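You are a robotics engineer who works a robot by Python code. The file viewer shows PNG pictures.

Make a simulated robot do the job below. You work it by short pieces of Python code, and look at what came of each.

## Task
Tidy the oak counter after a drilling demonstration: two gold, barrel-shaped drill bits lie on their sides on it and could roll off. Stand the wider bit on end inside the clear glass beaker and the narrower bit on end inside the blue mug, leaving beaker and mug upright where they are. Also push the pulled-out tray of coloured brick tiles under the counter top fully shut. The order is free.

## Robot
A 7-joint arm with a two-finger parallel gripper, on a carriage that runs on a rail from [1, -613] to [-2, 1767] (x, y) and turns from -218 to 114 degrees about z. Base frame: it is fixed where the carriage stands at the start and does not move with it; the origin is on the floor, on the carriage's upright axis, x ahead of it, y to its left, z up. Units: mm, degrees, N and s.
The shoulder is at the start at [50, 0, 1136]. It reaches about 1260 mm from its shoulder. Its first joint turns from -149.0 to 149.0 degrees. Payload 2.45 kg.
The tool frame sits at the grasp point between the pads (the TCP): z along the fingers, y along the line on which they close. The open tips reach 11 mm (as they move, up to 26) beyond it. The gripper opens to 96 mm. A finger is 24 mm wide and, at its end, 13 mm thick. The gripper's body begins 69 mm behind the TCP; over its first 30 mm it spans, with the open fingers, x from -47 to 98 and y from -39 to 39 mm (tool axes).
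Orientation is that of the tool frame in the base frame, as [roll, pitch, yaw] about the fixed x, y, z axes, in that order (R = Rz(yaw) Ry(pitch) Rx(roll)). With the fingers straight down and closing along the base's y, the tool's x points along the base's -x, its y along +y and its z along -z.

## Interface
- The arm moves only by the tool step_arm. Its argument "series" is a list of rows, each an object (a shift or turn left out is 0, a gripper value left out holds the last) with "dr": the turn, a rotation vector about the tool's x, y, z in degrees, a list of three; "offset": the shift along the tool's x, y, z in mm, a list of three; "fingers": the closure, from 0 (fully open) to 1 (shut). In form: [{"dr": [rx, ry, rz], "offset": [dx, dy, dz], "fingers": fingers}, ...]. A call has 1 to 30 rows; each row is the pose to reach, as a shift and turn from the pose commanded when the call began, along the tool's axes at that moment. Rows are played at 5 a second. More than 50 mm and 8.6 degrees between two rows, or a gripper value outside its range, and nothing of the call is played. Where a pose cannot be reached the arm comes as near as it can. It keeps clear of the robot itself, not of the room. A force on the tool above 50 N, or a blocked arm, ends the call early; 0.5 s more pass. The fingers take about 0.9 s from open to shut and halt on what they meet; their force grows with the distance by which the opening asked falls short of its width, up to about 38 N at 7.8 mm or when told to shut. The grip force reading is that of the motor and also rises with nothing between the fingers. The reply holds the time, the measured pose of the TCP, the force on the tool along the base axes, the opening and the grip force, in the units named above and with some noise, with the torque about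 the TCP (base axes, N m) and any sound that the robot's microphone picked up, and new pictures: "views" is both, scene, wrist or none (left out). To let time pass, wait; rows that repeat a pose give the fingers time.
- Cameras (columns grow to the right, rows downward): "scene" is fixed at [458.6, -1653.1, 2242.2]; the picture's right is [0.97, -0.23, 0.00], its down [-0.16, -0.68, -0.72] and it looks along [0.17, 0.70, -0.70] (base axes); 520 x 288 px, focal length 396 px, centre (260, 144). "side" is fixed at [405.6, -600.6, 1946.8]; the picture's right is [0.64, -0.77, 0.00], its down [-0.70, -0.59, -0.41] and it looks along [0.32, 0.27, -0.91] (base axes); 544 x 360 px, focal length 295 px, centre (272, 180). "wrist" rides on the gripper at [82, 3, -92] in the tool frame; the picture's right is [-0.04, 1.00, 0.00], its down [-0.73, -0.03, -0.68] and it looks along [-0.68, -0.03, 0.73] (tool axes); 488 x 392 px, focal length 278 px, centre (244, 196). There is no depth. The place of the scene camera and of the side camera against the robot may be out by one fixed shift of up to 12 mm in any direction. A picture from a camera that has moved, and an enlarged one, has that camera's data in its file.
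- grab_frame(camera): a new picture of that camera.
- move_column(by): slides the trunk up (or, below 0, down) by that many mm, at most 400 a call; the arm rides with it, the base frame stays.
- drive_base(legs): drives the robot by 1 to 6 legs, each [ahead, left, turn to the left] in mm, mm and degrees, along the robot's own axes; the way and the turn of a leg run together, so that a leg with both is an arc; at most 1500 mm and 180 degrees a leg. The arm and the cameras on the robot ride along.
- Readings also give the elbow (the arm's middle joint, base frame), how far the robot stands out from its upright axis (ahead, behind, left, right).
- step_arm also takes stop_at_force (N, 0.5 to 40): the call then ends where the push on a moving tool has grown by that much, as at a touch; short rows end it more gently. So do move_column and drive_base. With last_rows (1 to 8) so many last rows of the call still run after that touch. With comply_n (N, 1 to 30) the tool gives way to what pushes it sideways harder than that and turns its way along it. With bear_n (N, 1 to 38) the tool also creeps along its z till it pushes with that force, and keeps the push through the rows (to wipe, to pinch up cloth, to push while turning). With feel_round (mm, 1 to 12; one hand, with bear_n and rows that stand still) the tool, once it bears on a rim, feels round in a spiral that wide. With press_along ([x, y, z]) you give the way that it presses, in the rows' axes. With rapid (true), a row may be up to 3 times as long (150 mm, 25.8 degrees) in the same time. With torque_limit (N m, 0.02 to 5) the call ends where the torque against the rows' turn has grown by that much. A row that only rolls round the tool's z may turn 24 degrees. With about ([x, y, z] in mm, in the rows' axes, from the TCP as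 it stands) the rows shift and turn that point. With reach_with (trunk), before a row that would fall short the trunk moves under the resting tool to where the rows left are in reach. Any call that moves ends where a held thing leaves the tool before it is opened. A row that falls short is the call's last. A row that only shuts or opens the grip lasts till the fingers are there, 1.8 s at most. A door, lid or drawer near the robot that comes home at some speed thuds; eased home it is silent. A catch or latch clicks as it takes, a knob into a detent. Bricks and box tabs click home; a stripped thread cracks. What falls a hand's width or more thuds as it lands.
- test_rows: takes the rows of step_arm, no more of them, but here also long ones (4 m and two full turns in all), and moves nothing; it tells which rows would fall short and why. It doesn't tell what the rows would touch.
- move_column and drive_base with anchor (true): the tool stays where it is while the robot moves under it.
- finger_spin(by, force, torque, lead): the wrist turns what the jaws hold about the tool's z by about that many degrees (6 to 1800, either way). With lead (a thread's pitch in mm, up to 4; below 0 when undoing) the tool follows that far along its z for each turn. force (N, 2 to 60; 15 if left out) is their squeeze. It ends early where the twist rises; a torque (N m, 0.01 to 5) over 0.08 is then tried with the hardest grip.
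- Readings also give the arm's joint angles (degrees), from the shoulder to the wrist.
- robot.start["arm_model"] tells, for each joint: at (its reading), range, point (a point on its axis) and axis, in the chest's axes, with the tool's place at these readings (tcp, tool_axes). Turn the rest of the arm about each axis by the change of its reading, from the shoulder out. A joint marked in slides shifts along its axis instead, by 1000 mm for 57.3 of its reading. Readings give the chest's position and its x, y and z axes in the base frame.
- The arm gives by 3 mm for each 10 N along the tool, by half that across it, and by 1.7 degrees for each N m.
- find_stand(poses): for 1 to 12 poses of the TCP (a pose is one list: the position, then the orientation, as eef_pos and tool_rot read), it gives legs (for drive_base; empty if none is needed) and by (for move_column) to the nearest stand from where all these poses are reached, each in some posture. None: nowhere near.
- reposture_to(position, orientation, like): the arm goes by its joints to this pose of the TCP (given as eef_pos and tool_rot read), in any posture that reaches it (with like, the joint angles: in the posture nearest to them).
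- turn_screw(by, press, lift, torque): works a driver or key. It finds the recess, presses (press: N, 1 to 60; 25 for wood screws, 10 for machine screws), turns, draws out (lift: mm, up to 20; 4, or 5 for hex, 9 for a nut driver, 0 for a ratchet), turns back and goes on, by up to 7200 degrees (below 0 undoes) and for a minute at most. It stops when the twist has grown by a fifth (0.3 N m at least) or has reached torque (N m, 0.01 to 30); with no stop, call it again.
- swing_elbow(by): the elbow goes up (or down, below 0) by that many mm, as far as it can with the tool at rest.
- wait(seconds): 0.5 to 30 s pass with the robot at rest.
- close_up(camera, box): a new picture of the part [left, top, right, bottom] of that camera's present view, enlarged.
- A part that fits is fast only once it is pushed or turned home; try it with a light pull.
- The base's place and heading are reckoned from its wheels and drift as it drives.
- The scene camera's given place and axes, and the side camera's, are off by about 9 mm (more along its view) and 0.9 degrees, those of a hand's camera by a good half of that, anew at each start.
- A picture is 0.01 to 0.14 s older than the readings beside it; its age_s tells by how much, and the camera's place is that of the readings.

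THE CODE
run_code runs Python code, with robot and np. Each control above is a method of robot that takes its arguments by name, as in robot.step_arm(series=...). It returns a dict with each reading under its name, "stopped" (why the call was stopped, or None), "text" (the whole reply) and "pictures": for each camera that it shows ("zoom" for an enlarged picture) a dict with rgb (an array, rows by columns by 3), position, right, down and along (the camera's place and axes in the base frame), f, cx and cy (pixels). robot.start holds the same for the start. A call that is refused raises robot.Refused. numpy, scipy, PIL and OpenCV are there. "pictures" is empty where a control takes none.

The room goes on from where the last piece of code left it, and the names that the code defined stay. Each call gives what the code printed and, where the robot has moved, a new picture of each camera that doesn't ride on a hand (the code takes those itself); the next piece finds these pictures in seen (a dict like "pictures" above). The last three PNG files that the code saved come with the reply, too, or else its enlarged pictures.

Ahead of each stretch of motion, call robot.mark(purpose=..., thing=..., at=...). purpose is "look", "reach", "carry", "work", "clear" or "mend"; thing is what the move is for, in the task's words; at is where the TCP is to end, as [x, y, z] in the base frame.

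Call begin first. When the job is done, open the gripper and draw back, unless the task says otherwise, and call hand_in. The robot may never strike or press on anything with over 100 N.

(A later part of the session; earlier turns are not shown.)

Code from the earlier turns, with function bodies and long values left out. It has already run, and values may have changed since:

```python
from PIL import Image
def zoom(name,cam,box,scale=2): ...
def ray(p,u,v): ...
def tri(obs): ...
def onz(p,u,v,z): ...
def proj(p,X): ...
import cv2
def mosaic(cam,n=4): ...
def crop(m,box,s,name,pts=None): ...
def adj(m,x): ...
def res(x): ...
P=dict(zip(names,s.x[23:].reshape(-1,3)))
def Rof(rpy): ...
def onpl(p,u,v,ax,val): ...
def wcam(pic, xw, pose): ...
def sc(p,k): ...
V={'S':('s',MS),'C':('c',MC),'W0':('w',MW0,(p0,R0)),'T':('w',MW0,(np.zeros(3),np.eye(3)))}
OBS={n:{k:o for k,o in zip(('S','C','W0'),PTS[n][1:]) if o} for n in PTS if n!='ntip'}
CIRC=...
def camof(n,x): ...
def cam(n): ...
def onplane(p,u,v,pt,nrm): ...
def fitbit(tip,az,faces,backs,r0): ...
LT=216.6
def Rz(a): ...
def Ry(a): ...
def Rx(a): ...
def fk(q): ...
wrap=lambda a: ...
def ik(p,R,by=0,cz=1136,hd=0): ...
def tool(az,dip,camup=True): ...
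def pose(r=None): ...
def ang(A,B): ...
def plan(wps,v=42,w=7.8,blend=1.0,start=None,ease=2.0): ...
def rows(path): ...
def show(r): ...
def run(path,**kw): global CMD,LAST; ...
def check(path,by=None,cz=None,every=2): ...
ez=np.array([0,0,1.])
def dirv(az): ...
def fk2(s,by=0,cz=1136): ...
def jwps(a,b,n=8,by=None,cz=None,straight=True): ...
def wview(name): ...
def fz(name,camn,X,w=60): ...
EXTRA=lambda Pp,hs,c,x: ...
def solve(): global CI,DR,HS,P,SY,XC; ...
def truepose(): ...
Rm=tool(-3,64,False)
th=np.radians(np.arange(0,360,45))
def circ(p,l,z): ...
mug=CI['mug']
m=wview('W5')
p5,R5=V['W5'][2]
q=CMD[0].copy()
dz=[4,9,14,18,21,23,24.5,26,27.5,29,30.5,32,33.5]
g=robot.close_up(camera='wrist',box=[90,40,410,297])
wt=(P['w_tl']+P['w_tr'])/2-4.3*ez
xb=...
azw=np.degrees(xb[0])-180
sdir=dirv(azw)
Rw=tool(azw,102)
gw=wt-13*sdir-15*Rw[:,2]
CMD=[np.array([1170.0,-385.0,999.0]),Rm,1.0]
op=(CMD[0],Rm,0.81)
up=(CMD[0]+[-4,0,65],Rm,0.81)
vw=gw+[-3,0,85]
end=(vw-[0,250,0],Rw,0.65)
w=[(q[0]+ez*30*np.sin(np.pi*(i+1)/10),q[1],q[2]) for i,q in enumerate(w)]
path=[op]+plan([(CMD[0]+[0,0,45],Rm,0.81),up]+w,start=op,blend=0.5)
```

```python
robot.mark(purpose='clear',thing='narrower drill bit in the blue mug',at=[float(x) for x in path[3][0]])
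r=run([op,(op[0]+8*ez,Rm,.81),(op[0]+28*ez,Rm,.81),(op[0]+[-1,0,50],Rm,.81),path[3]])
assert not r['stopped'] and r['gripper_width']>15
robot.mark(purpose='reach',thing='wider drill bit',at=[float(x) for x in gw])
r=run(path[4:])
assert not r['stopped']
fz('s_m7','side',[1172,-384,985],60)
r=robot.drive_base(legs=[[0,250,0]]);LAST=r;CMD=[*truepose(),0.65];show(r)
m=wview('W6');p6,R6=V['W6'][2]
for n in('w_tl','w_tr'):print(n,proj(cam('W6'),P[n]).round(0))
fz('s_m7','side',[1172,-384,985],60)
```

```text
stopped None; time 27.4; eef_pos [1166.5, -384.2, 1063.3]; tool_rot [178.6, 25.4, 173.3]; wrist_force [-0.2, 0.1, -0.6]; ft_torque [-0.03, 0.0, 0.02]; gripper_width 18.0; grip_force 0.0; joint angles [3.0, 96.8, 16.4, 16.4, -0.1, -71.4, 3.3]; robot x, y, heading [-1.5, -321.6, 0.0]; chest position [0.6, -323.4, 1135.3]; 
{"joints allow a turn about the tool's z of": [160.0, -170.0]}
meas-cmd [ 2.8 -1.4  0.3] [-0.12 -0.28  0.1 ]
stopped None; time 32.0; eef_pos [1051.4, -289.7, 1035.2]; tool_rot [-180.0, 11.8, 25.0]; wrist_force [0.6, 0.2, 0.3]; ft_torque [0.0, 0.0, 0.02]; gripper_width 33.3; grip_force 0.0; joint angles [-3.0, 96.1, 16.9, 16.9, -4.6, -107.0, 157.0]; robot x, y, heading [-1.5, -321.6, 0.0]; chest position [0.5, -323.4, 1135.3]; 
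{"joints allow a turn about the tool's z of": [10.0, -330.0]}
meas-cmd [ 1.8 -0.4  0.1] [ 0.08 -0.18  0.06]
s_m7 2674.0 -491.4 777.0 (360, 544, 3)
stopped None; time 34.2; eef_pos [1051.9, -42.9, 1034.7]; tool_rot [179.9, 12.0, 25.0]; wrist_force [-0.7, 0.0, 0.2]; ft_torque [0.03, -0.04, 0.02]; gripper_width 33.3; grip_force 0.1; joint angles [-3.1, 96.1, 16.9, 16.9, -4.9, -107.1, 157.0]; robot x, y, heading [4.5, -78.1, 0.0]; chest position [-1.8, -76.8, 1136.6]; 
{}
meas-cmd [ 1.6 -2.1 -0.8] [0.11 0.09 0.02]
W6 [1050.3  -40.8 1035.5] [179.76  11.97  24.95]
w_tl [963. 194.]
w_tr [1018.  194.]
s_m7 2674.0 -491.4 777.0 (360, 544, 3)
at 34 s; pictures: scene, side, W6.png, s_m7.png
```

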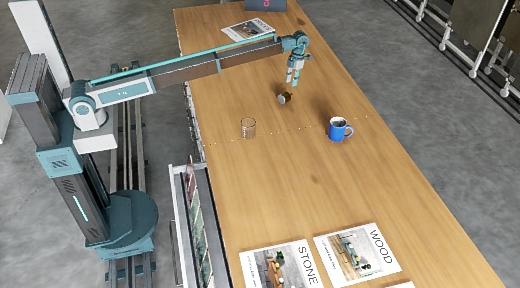

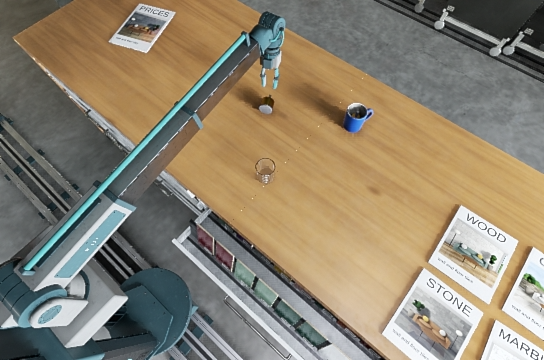

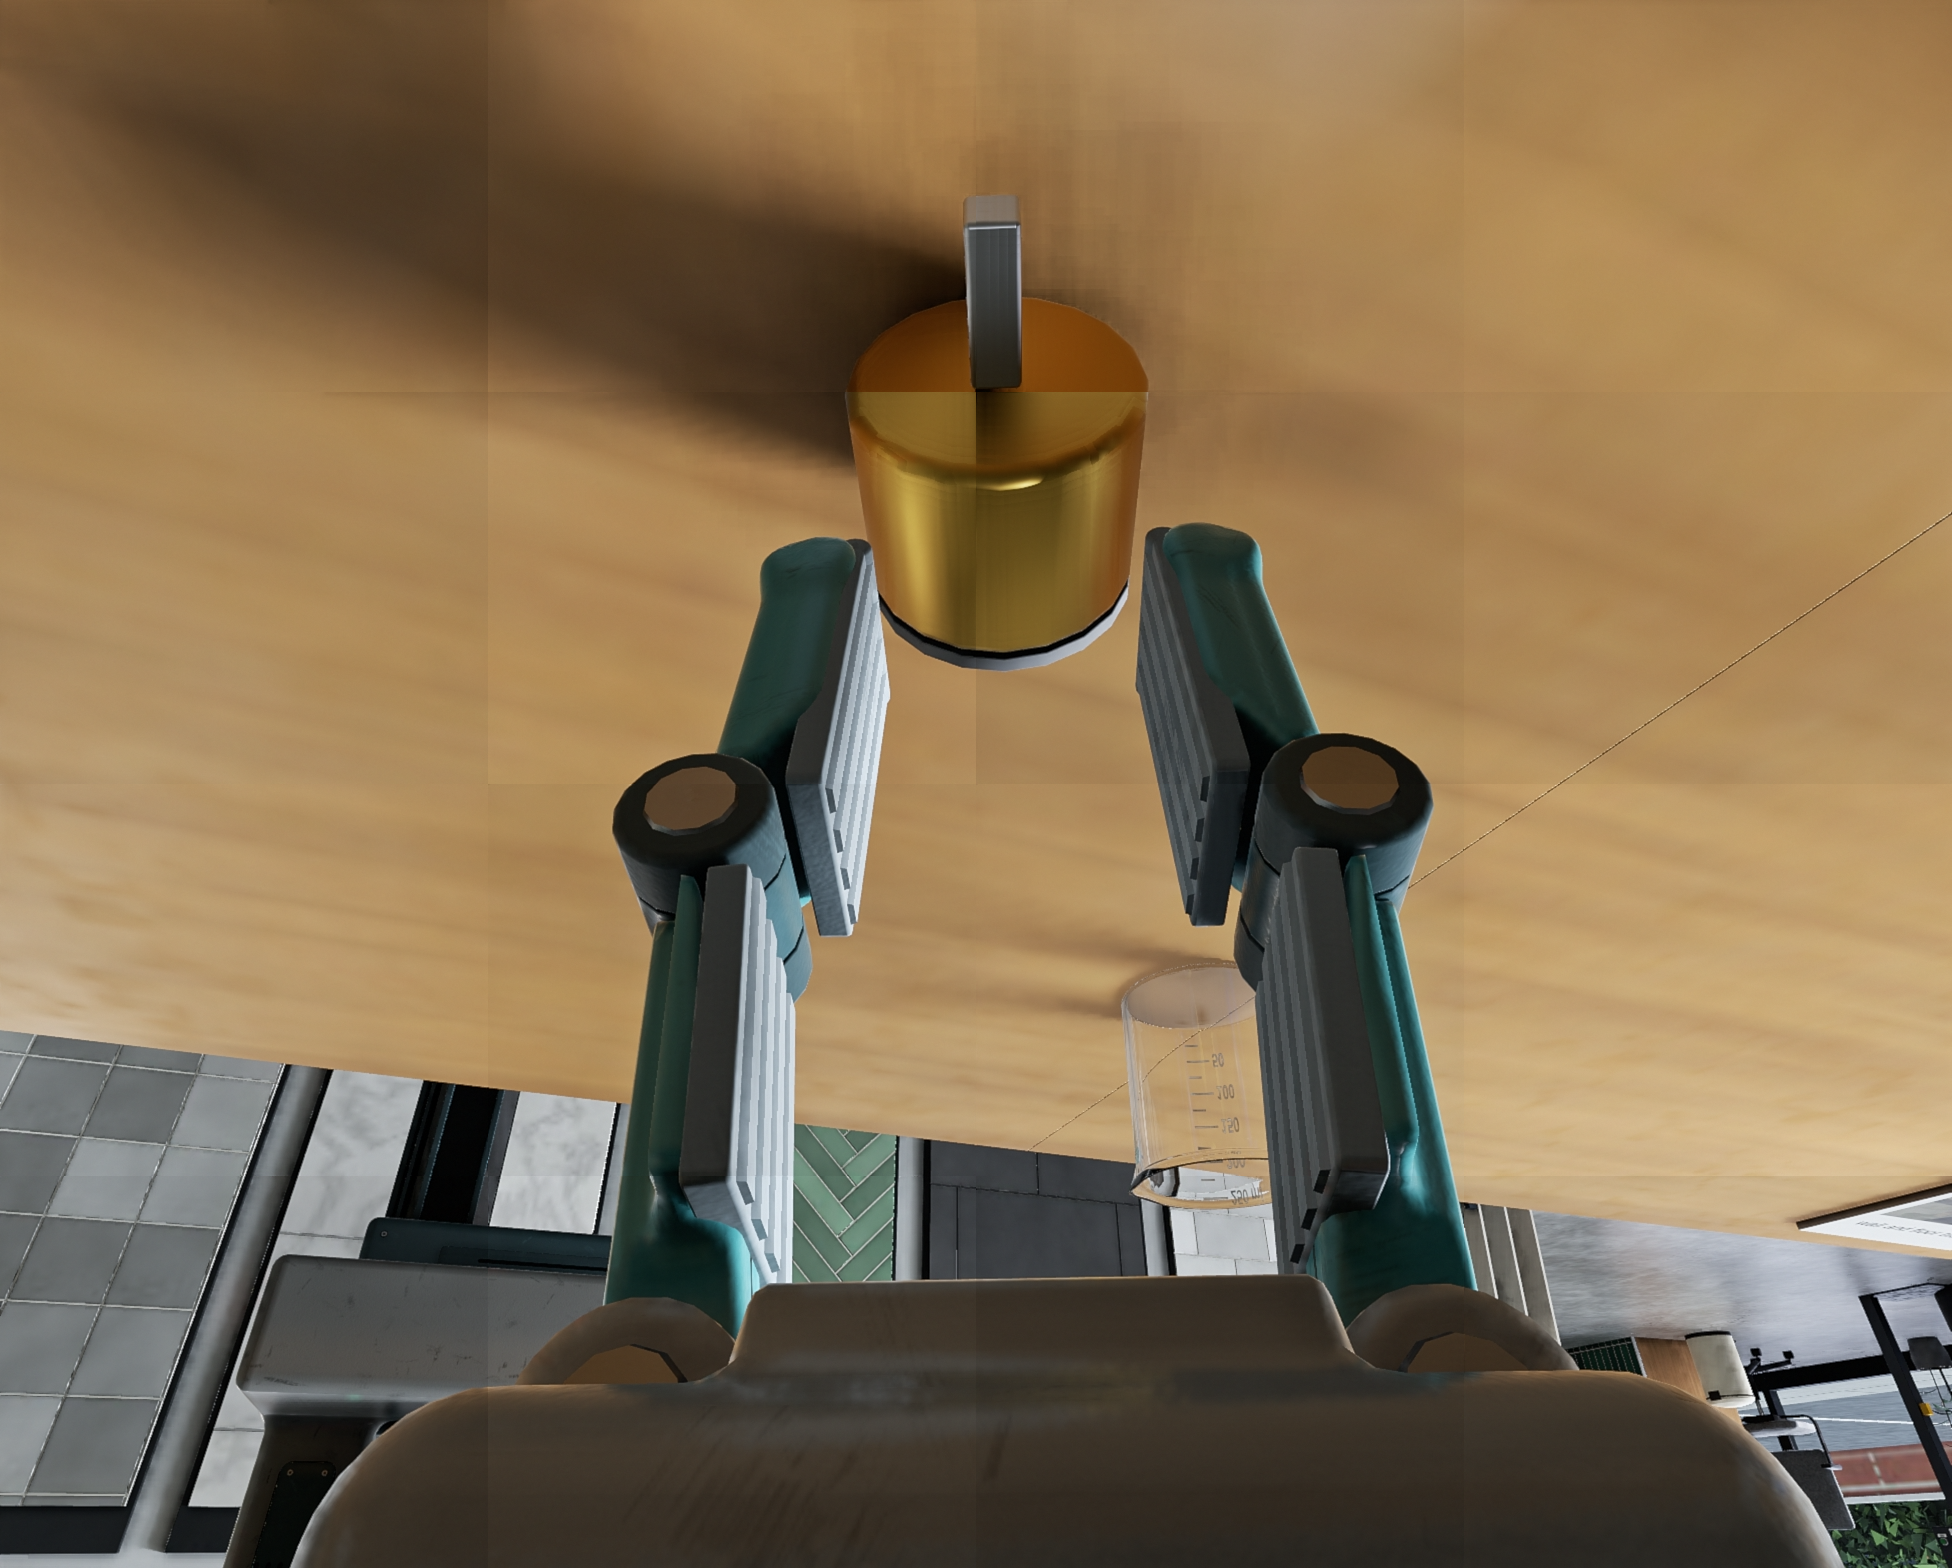

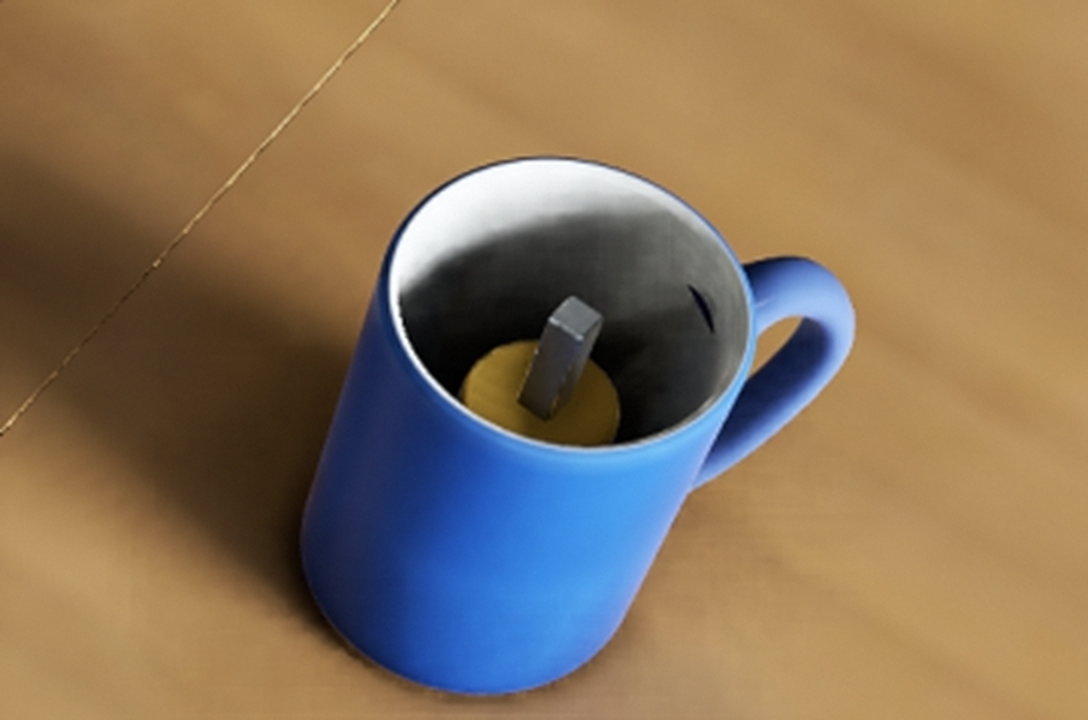

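```python
c6=cam('W6')
for z in(937,939.7,942):
    a=[onz(c6,*o,z).round(1) for o in[(965,227),(1021,225),(972,389),(1021,387)]];print(z,a,np.linalg.norm(a[0]-a[1]))
print('seamf',proj(c6,P['seamf']),(1031,1150),'st_bl',proj(c6,P['st_bl']),(1800,1228))
fz('c_g7','scene',p6-40*ez,80);fz('s_g7','side',p6-40*ez,80)
for k in('c_g7','s_g7'):
    a=np.array(Image.open(k+'.png'))
    for t in([-12,30,-19.6],[-12,-30,-19.6],[-12,16.7,24.8],[-12,-16.7,24.8],[12,16.7,24.8],[12,-16.7,24.8]):
        u=proj(cam(k),p6+R6@t);cv2.circle(a,(int(u[0]),int(u[1])),2,(255,0,0),-1);print(k,t,u.round(0))
    Image.fromarray(a).save(k+'.png')
```

```text
937 [array([1054. ,  -34.1,  937. ]), array([1057.6,  -42.1,  937. ]), array([1027.3,  -46.3,  937. ]), array([1030.9,  -54.3,  937. ])] 8.772684879784485
939.7 [array([1055.3,  -33.5,  939.7]), array([1058.9,  -41.5,  939.7]), array([1029. ,  -45.6,  939.7]), array([1032.6,  -53.4,  939.7])] 8.77268487978458
942 [array([1056.5,  -33. ,  942. ]), array([1060. ,  -40.9,  942. ]), array([1030.5,  -44.9,  942. ]), array([1034.1,  -52.7,  942. ])] 8.640601830891178
seamf [1023.94931019 1151.44269648] (1031, 1150) st_bl [1796.67397599 1229.73042605] (1800, 1228)
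c_g7 2571.6 58.5 523.9 (288, 520, 3)
s_g7 2003.3 289.0 806.3 (360, 544, 3)
c_g7 [-12, 30, -19.6] [566. 200.]
c_g7 [-12, -30, -19.6] [462. 134.]
c_g7 [-12, 16.7, 24.8] [520. 285.]
c_g7 [-12, -16.7, 24.8] [463. 248.]
c_g7 [12, 16.7, 24.8] [563. 273.]
c_g7 [12, -16.7, 24.8] [506. 236.]
s_g7 [-12, 30, -19.6] [634. 250.]
s_g7 [-12, -30, -19.6] [432. 211.]
s_g7 [-12, 16.7, 24.8] [583. 371.]
s_g7 [-12, -16.7, 24.8] [474. 350.]
s_g7 [12, 16.7, 24.8] [603. 323.]
s_g7 [12, -16.7, 24.8] [495. 302.]
at 34 s; pictures: c_g7.png, s_g7.png
```

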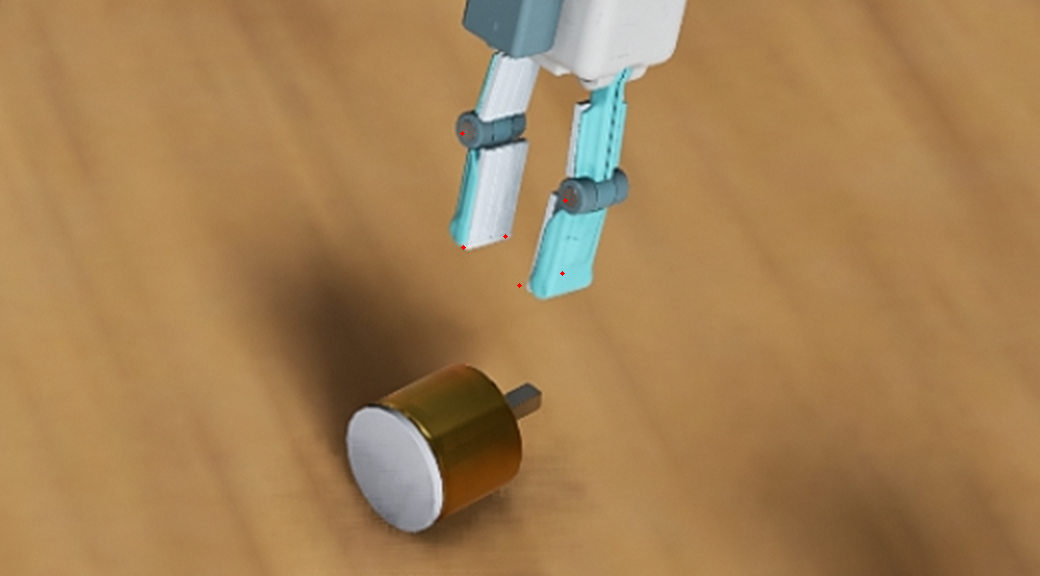

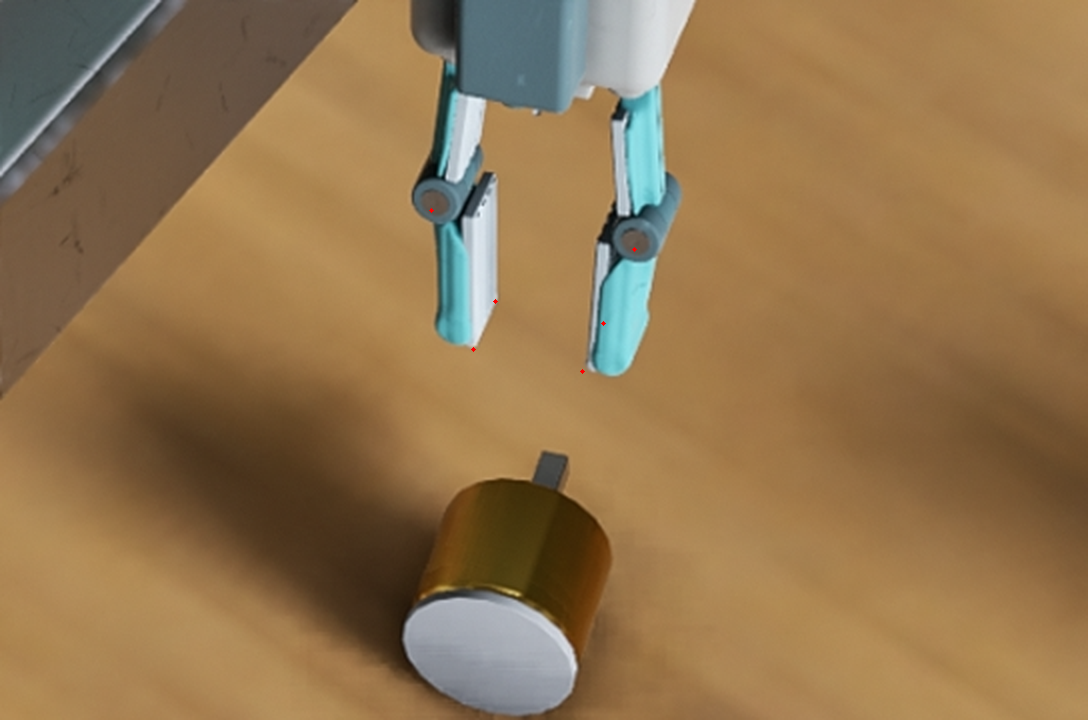

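```python
OBS['kL6']={'c_g7':(467,130),'s_g7':(434,202)};OBS['kR6']={'c_g7':(570,195),'s_g7':(636,241)}
for n,t in(('kL6',[-12,-30,-19.6]),('kR6',[-12,30,-19.6])):print(tri([(cam(k),*o) for k,o in OBS[n].items()])[0]-(p6+R6@t))
del OBS['kL6'],OBS['kR6']
wt=np.array([1057.3,-37.4,935.3]);azw=24.7;sdir=dirv(azw)
Rw=tool(azw,103);gw=wt-11.5*sdir-15*Rw[:,2];print(gw,ik(gw,Rw,-77,1136)[0])
robot.mark(purpose='reach',thing='wider drill bit',at=[float(x) for x in gw])
r=run(plan([(gw+[1,0.5,25],Rw,0.7),(gw,Rw,0.7)],v=22,blend=.5))
g=robot.close_up(camera='wrist',box=[122,60,366,256])['pictures']['zoom'];Image.fromarray(g['rgb']).resize((976,784)).save('tmp.png')
gc=sc(wcam(g,XC[12:],(CMD[0],CMD[1])),2)
print([proj(gc,wt-t*sdir+4.3*ez).round(0) for t in(0,29.5)])
fz('c_g8','scene',gw,60)
```

```text
[2.43031234 1.19424157 0.61300292]
[1.96952515 0.87042201 1.46506236]
[1049.91770404  -40.79547677  949.91555097] [  -3.1007577    91.3675486  1046.01313104   -4.88391768 -103.43546555  157.76772122]
stopped None; time 35.9; eef_pos [1051.9, -40.7, 950.0]; tool_rot [-179.9, 13.1, 24.8]; wrist_force [-0.2, 0.2, -1.2]; ft_torque [0.0, -0.03, 0.02]; gripper_width 29.0; grip_force 0.1; joint angles [-3.1, 91.3, 16.8, 16.8, -4.9, -103.5, 157.6]; robot x, y, heading [4.5, -77.7, 0.0]; chest position [-0.2, -75.6, 1136.4]; 
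{"joints allow a turn about the tool's z of": [10.0, -330.0]}
meas-cmd [2.  0.1 0.1] [0.05 0.13 0.08]
[array([524., 387.]), array([527., 540.])]
c_g8 3428.9 -4.3 589.5 (288, 520, 3)
at 36 s; pictures: scene, side, tmp.png, c_g8.png
```

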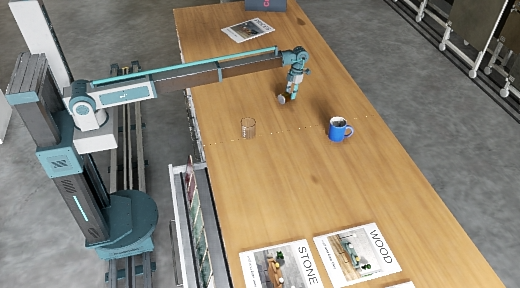

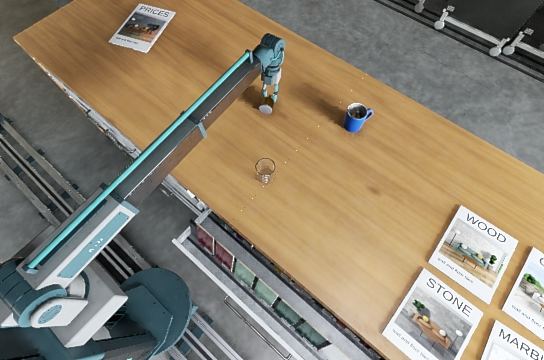

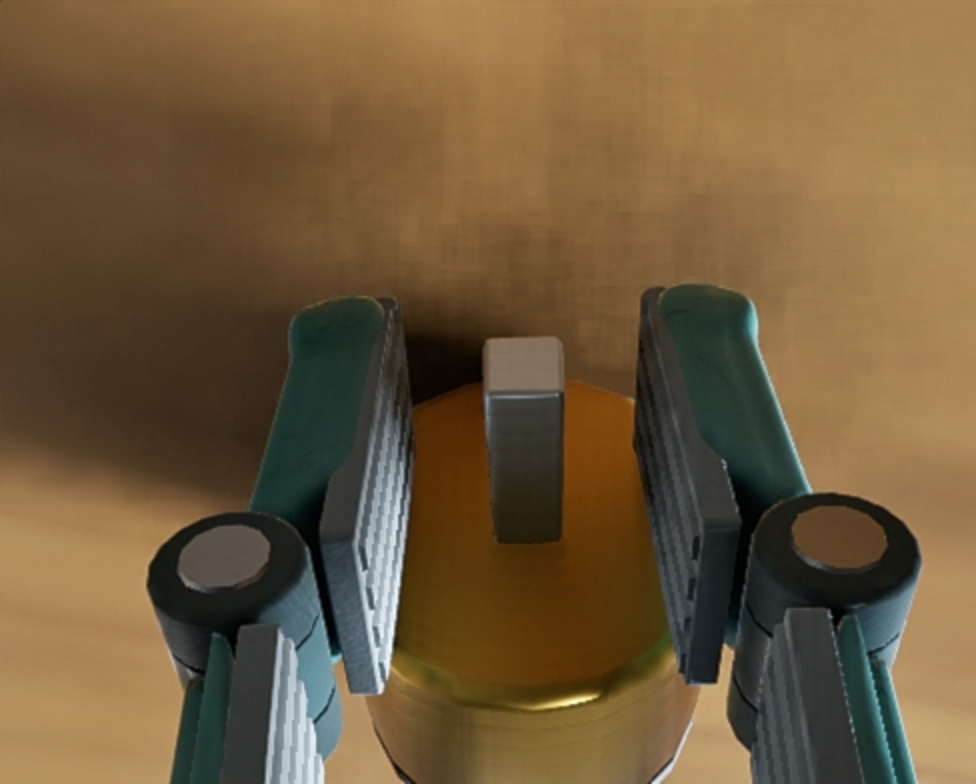

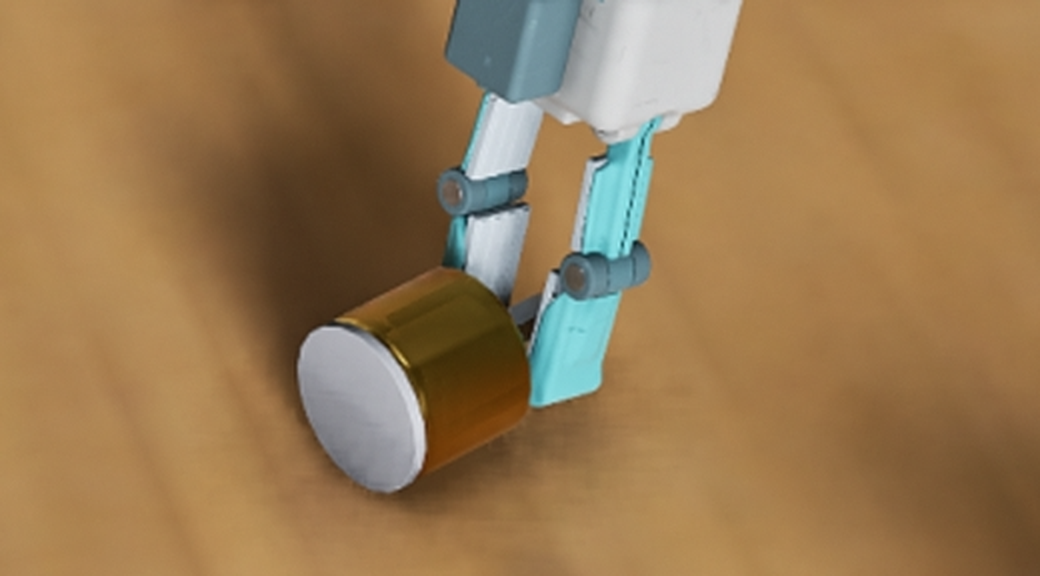

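```python
r=run([(CMD[0],CMD[1],1.0)])
tipw=Rw.T@(wt-gw);aw=Rw.T@(-sdir);print(tipw,aw)
Rs=tool(azw,13);top=np.array([860,-55,907.5+79.2]);ps=top-Rs@tipw;print(ps,Rs@aw)
path=plan([(gw+[-8,0,35],tool(azw,100),1.),((gw+ps)/2+[0,0,62],tool(azw,55),1.),(ps+[5,0,35],tool(azw,15),1.),(ps+[0,0,7],Rs,1.)],v=30,blend=.8);check(path)
def low(q):
    a=q[1]@aw;c=q[0]+q[1]@(tipw+79.2*aw);return round(c[2]-27.7*np.sqrt(max(0,1-a[2]**2))-907.5)
print([low(q) for q in path]);print([(q[0]-LT*q[1][:,2]).round(0).tolist() for q in path[::3]])
print(robot.test_rows(series=rows(path))['text'])
```

```text
stopped None; time 36.6; eef_pos [1051.8, -40.7, 949.9]; tool_rot [-179.9, 13.1, 24.8]; wrist_force [0.5, 0.4, -0.5]; ft_torque [0.01, 0.04, 0.01]; gripper_width 9.0; grip_force 37.8; joint angles [-3.1, 91.3, 16.8, 16.8, -4.9, -103.5, 157.6]; robot x, y, heading [4.5, -77.7, 0.0]; chest position [-0.2, -75.6, 1136.4]; 
{'mean force': [0.09, -0.31, 0.23], "joints allow a turn about the tool's z of": [10.0, -330.0]}
meas-cmd [ 1.9  0.1 -0. ] [0.05 0.13 0.08]
[11.20525575  0.         12.41306288] [-0.97437006  0.          0.22495105]
[846.72165242 -61.10735752 978.57426582] [ 0.  0. -1.]
16 rows
0 [1048.  -41.  956.] [-0.19 -0.09 -0.98] [  -3.   92. 1042.   -5. -103.  158.] 1.0
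2 [1030.  -42.  988.] [-0.07 -0.03 -1.  ] [ -2.  94. 998.  -2. -98. 157.] 1.0
4 [1001.  -45. 1003.] [ 0.15  0.07 -0.99] [ -1.  95. 921.   4. -86. 156.] 1.0
6 [ 971.  -49. 1016.] [ 0.37  0.17 -0.91] [  1.  95. 843.  11. -73. 154.] 1.0
8 [ 939.  -52. 1024.] [ 0.57  0.26 -0.78] [  2.  94. 768.  19. -60. 148.] 1.0
10 [ 904.  -56. 1020.] [ 0.73  0.34 -0.6 ] [  4.  91. 698.  33. -46. 138.] 1.0
12 [ 870.  -59. 1014.] [ 0.84  0.39 -0.38] [  6.  86. 642.  55. -35. 118.] 1.0
14 [849. -61. 991.] [ 0.88  0.41 -0.24] [  7.  81. 619.  78. -31.  96.] 1.0
15 [847. -61. 986.] [ 0.89  0.41 -0.22] [  7.  80. 618.  81. -31.  93.] 1.0
[5, 19, 28, 29, 29, 30, 32, 34, 34, 32, 31, 30, 30, 24, 12, 7]
[[1090.0, -22.0, 1168.0], [1007.0, -48.0, 1213.0], [890.0, -86.0, 1214.0], [780.0, -119.0, 1173.0], [688.0, -143.0, 1097.0], [655.0, -149.0, 1034.0]]
every row is in reach
at 37 s; pictures: scene, side
```

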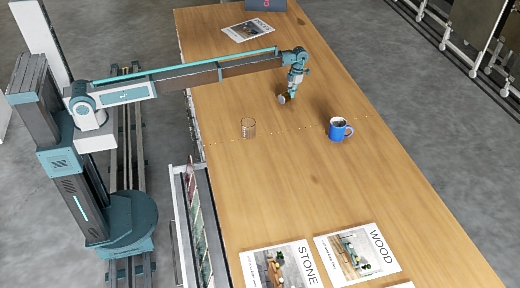

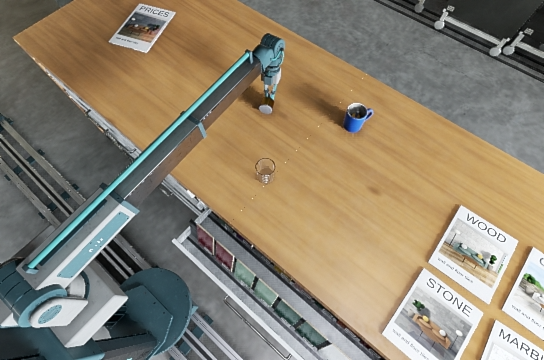

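```python
robot.mark(purpose='carry',thing='wider drill bit, stood on end to take its shank from the top',at=[float(x) for x in ps])
r=run(path)
g=robot.close_up(camera='wrist',box=[122,60,366,256])['pictures']['zoom'];Image.fromarray(g['rgb']).resize((976,784)).save('tmp.png')
fz('c_g9','scene',ps-[50,0,20],110)
for k in('c_g9',):
    a=np.array(Image.open(k+'.png'))
    for t in np.radians(np.arange(0,360,20)):
      for zz in(7,56):
        u=proj(cam(k),[862+27.7*np.cos(t),-54+27.7*np.sin(t),907.5+zz]);cv2.circle(a,(int(u[0]),int(u[1])),1,(255,0,0),-1)
    Image.fromarray(a).save(k+'.png')
```

```text
stopped None; time 40.4; eef_pos [846.4, -61.7, 985.9]; tool_rot [179.8, -77.0, 24.9]; wrist_force [-0.6, 0.8, -0.9]; ft_torque [0.01, 0.02, 0.05]; gripper_width 9.0; grip_force 38.3; joint angles [6.9, 80.5, 4.5, 4.5, 80.6, -31.2, 93.1]; robot x, y, heading [4.5, -77.7, 0.0]; chest position [-0.0, -75.6, 1136.4]; 
{"joints allow a turn about the tool's z of": [80.0, -260.0]}
meas-cmd [-0.3 -0.6  0.3] [-0.04 -0.02  0.01]
c_g9 1870.3 331.4 346.6 (288, 520, 3)
at 40 s; pictures: scene, side, tmp.png, c_g9.png
```

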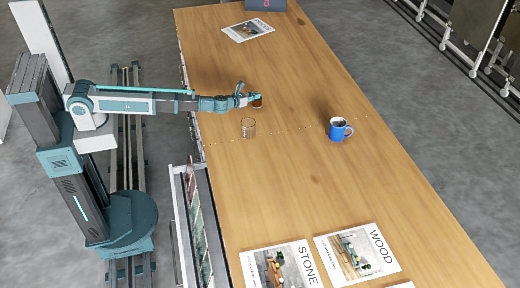

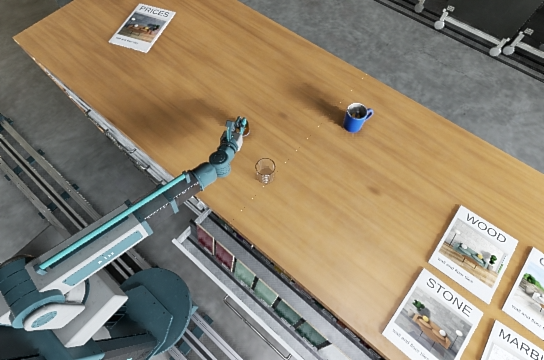

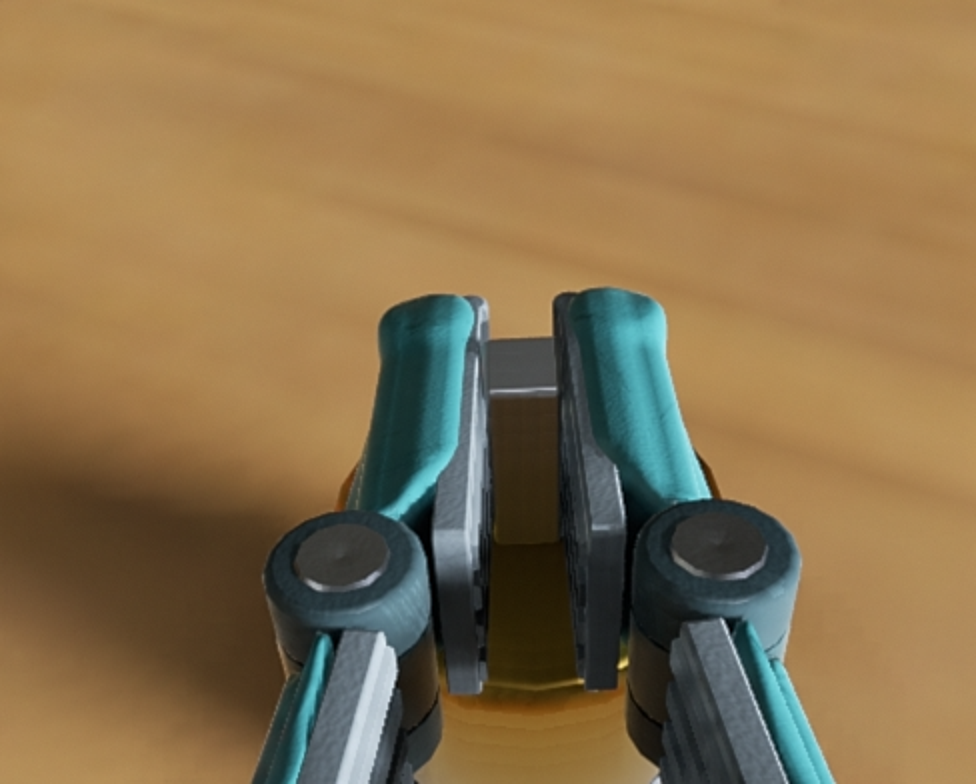

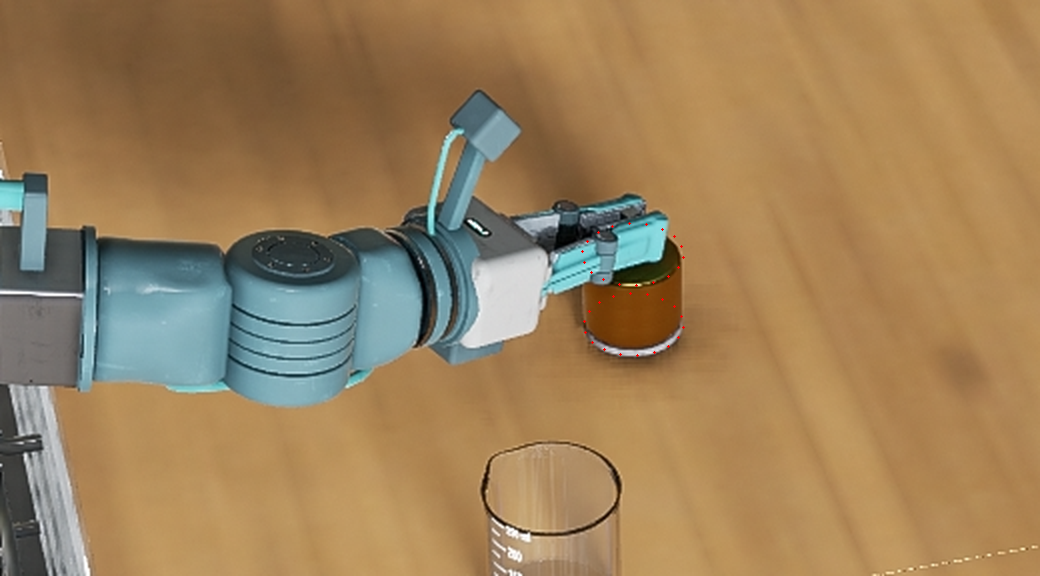

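```python
q=CMD[0].copy()
r=run([(q-d*ez,Rs,1.0) for d in(2,4,5.5,7,8.5,10,11.5)],stop_at_force=3)
print(truepose()[0])
```

```text
time: 42.1
eef_pos: [846.4, -60.9, 980.1]
tool_rot: [-179.6, -77.0, 24.4]
wrist_force: [-0.7, -0.5, 1.3]
ft_torque: [0.06, 0.05, -0.02]
gripper_width: 9.0
grip_force: 38.4
joint angles: [6.9, 80.0, 4.6, 4.6, 81.5, -31.1, 92.1]
elbow: [556.8, -136.3, 1045.8]
joints allow a turn about the tool's z of: [80.0, -260.0]
trunk travel left (down, up): [-641.0, 69.0]
robot x, y, heading: [4.5, -77.7, 0.0]
stands out: [879.0, 219.0, 2053.0, 748.0]
chest position: [-0.2, -75.6, 1136.4]
chest axes: [[1.0, -0.0013, 0.0001], [0.0013, 1.0, 0.0], [-0.0001, 0.0, 1.0]]
stopped in row 6: the force on the tool changed by as much as was asked; the commanded pose now lies on the row's line, as far along as the tool got
stopped stopped in row 6: the force on the tool changed by as much as was asked; the commanded pose now lies on the row's line, as far along as the tool got; time 42.1; eef_pos [846.4, -60.9, 980.1]; tool_rot [-179.6, -77.0, 24.4]; wrist_force [-0.7, -0.5, 1.3]; ft_torque [0.06, 0.05, -0.02]; gripper_width 9.0; grip_force 38.4; joint angles [6.9, 80.0, 4.6, 4.6, 81.5, -31.1, 92.1]; robot x, y, heading [4.5, -77.7, 0.0]; chest position [-0.2, -75.6, 1136.4]; 
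{"joints allow a turn about the tool's z of": [80.0, -260.0], 'stopped in row 6': "the force on the tool changed by as much as was asked; the commanded pose now lies on the row's line, as far along as the tool got"}
meas-cmd [0. 0. 0.] [0. 0. 0.]
[846.78426034 -61.04071741 978.47270391]
at 42 s; pictures: scene, side
```

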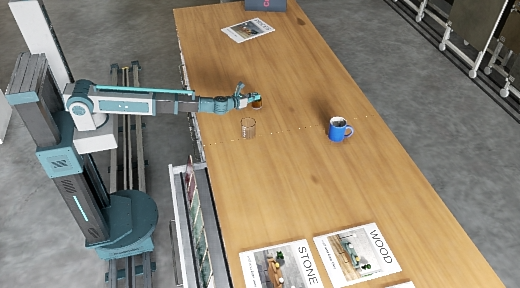

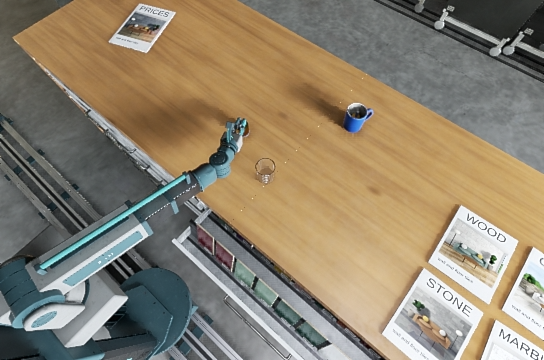

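```python
CMD=[np.array([ps[0],ps[1],979.0]),Rs,1.0]
top=CMD[0]+Rs@tipw
F0=CMD[0]+25*Rs[:,2];Rt=tool(azw,72);F1=top-19*ez+2.5*sdir;g2=F1-25*Rt[:,2]
op=(CMD[0],Rs,0.68);w=[]
for t in np.arange(1,9)/8:
    R=tool(azw,13+59*t);w.append((F0*(1-t)+F1*t+6*np.sin(np.pi*t)*ez-25*R[:,2],R,0.68))
robot.mark(purpose='reach',thing='wider drill bit, by the top of its shank',at=[float(x) for x in g2])
r=run([op]+plan(w,start=op,w=7,blend=.4))
m=wview('W7');Image.fromarray(m['rgb']).crop((400,300,1952,1300)).save('W7.png')
gc=wcam(m,XC[12:],(CMD[0],CMD[1]))
print([proj(gc,top+d*sdir).round(0)-[400,300] for d in(4.3,-4.3)])
fz('c_g10','scene',top-20*ez,70)
```

```text
stopped None; time 45.6; eef_pos [856.5, -56.7, 991.9]; tool_rot [-180.0, -17.8, 24.7]; wrist_force [0.1, 0.3, -0.4]; ft_torque [-0.02, 0.0, 0.01]; gripper_width 30.8; grip_force 0.1; joint angles [0.7, 94.8, 8.3, 8.3, 7.7, -78.8, 154.1]; robot x, y, heading [4.5, -77.7, 0.0]; chest position [-0.2, -75.6, 1136.4]; 
{"joints allow a turn about the tool's z of": [10.0, -320.0]}
meas-cmd [ 1.2  0.5 -0. ] [-0.08  0.18  0.  ]
W7 [855.6 -57.3 991.6] [-179.92  -17.67   24.73]
[array([613., 351.]), array([615., 423.])]
c_g10 2936.7 286.0 491.4 (288, 520, 3)
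at 46 s; pictures: scene, side, W7.png, c_g10.png
```

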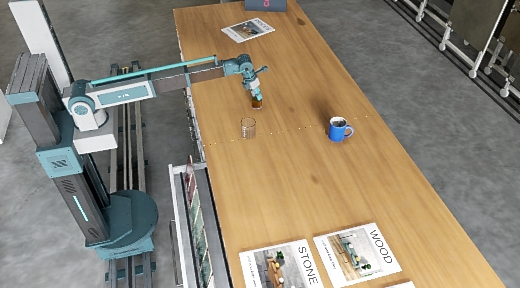

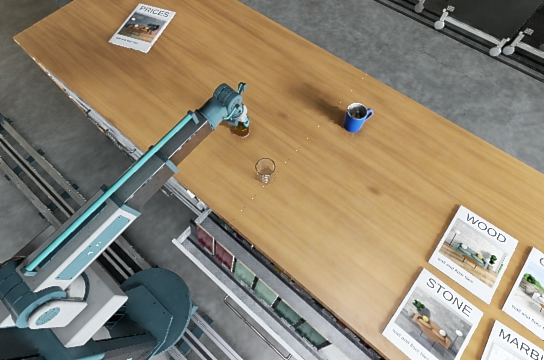

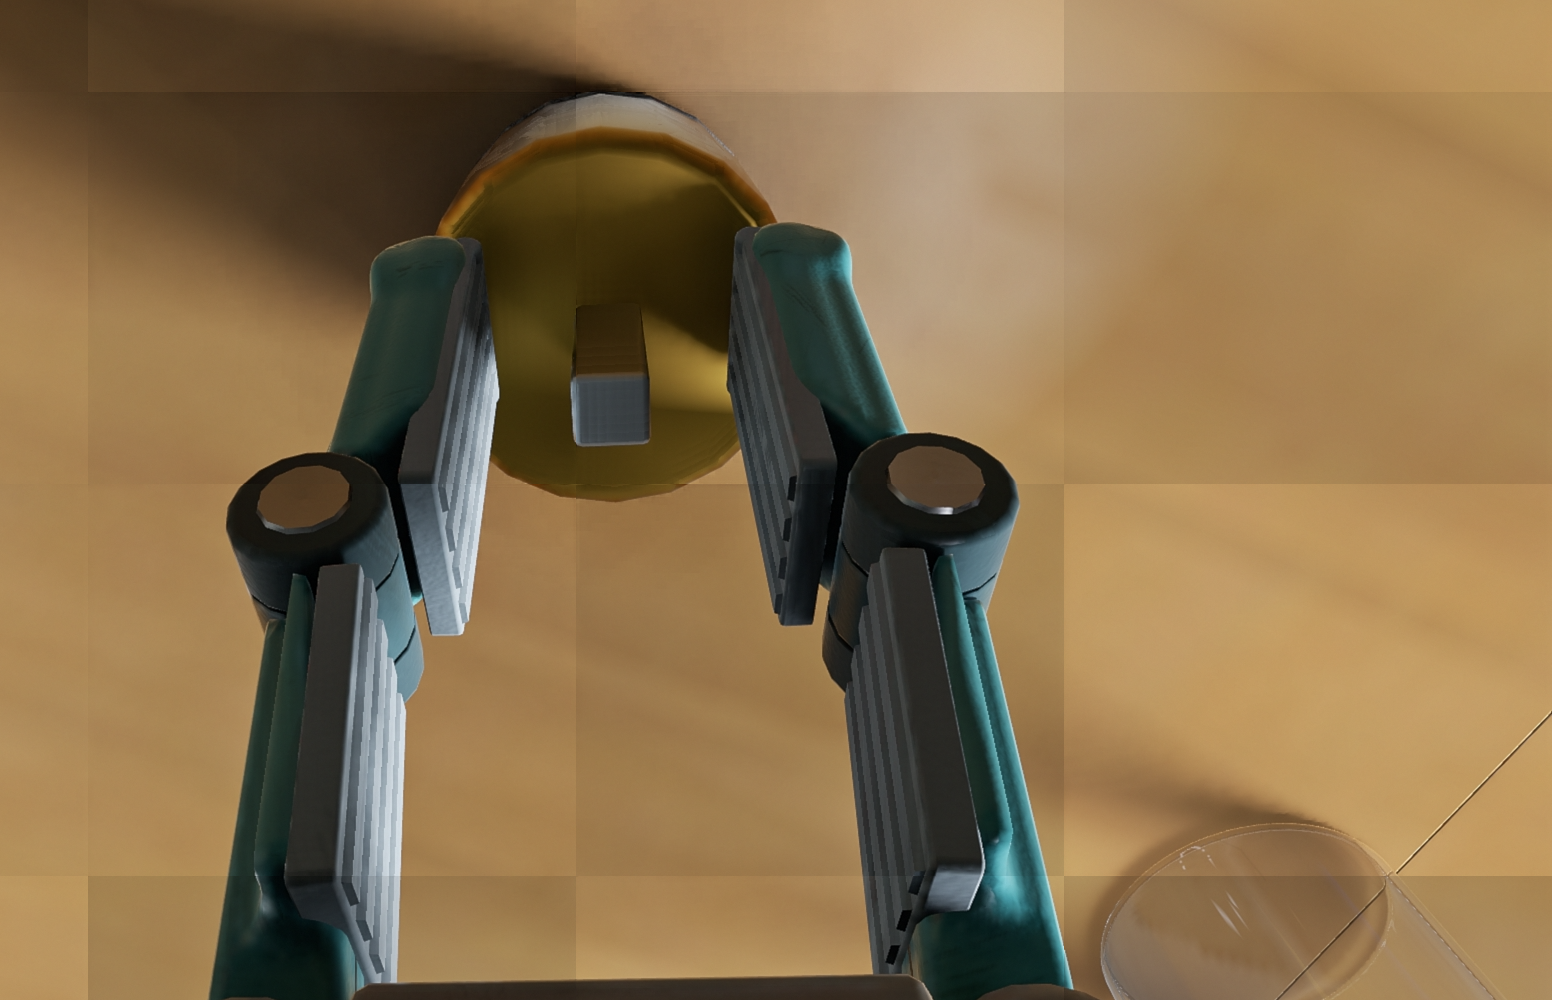

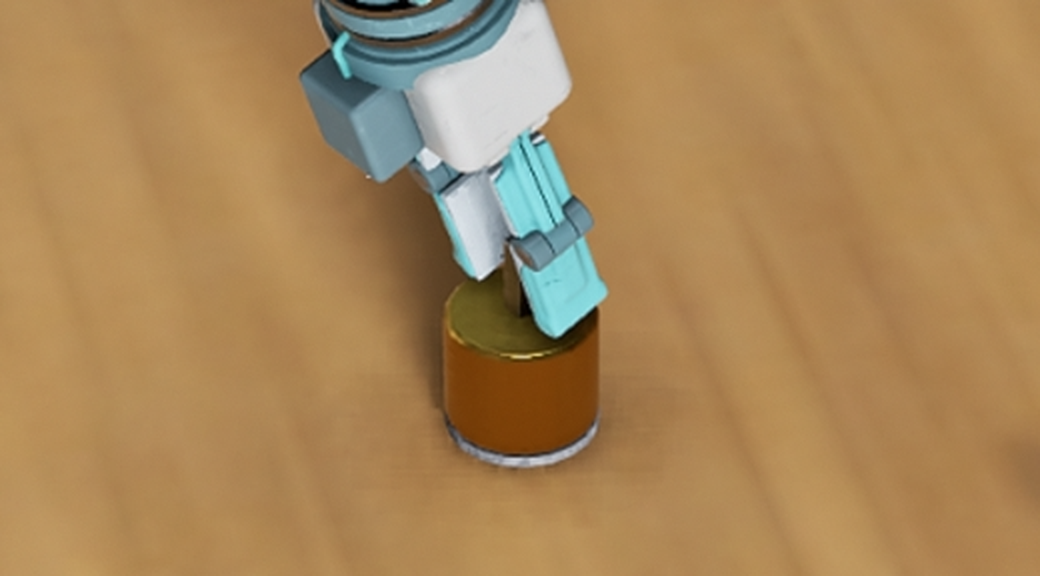

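```python
bk=CI['beaker']
cb_=circ(cam('c_g10'),[(446,318),(470,349),(520,360),(570,350),(598,322),(470,284)],907.5+48)[0];print('bit by scene',cb_)
tw=onz(gc,611+400,409+300,top[2]);print('bit by wrist',tw)
tip2=Rt.T@(tw-CMD[0]);a2=Rt.T@(-ez)
r=run([(CMD[0],CMD[1],1.0)])
assert 7<r['gripper_width']<11
d=np.r_[bk[:2]-tw[:2]-[1.5,0.5],0];q=CMD[0].copy();print(d)
robot.mark(purpose='carry',thing='wider drill bit into the clear glass beaker',at=[float(x) for x in q+d+3*ez])
path=plan([(q+0.03*d+45*ez,Rt,1.),(q+0.3*d+108*ez,Rt,1.),(q+0.85*d+108*ez,Rt,1.),(q+d+95*ez,Rt,1.)],v=36,blend=.6)
print([(round(np.linalg.norm((p[0]-q-d)[:2])),round(p[0][2]-q[2])) for p in path])
r=run(path)
m=wview('W8');Image.fromarray(m['rgb']).crop((600,150,1400,950)).resize((1200,1200),Image.BICUBIC).save('W8.png')
fz('c_g11','scene',bk[:3]+5*ez,80);fz('s_g11','side',bk[:3]+5*ez,70)
```

```text
bit by scene [860.8 -55.3  26.3]
bit by wrist [857.51012925 -55.73129944 987.12573418]
stopped None; time 46.6; eef_pos [856.5, -56.6, 992.0]; tool_rot [-180.0, -17.9, 24.7]; wrist_force [0.8, 0.4, 0.0]; ft_torque [0.01, 0.01, 0.03]; gripper_width 9.1; grip_force 37.4; joint angles [0.7, 94.8, 8.3, 8.3, 7.7, -78.7, 154.0]; robot x, y, heading [4.5, -77.7, 0.0]; chest position [-0.2, -75.6, 1136.4]; 
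{'mean force': [-0.51, -0.2, -0.03], "joints allow a turn about the tool's z of": [10.0, -320.0]}
meas-cmd [1.2 0.6 0.1] [-0.04  0.09  0.  ]
[ -91.2109403  -204.71046366    0.        ]
[(223, 8), (217, 31), (203, 58), (181, 82), (157, 101), (127, 107), (95, 108), (63, 108), (31, 104), (8, 98), (0, 95)]
stopped None; time 49.4; eef_pos [766.0, -261.6, 1086.4]; tool_rot [-180.0, -17.9, 24.7]; wrist_force [-0.2, -0.5, -1.7]; ft_torque [0.05, 0.02, -0.03]; gripper_width 9.1; grip_force 38.0; joint angles [18.0, 102.8, 7.1, 7.1, 12.1, -89.5, 138.4]; robot x, y, heading [4.5, -77.7, 0.0]; chest position [-0.1, -75.6, 1136.4]; 
{"joints allow a turn about the tool's z of": [30.0, -310.0]}
meas-cmd [ 2.   0.3 -0.5] [-0.04  0.09  0.  ]
W8 [ 764.3 -261.3 1086.9] [-179.92  -17.82   24.73]
c_g11 2571.6 336.7 290.6 (288, 520, 3)
s_g11 2292.0 321.0 289.2 (360, 544, 3)
at 49 s; pictures: scene, side, W8.png, c_g11.png, s_g11.png
```

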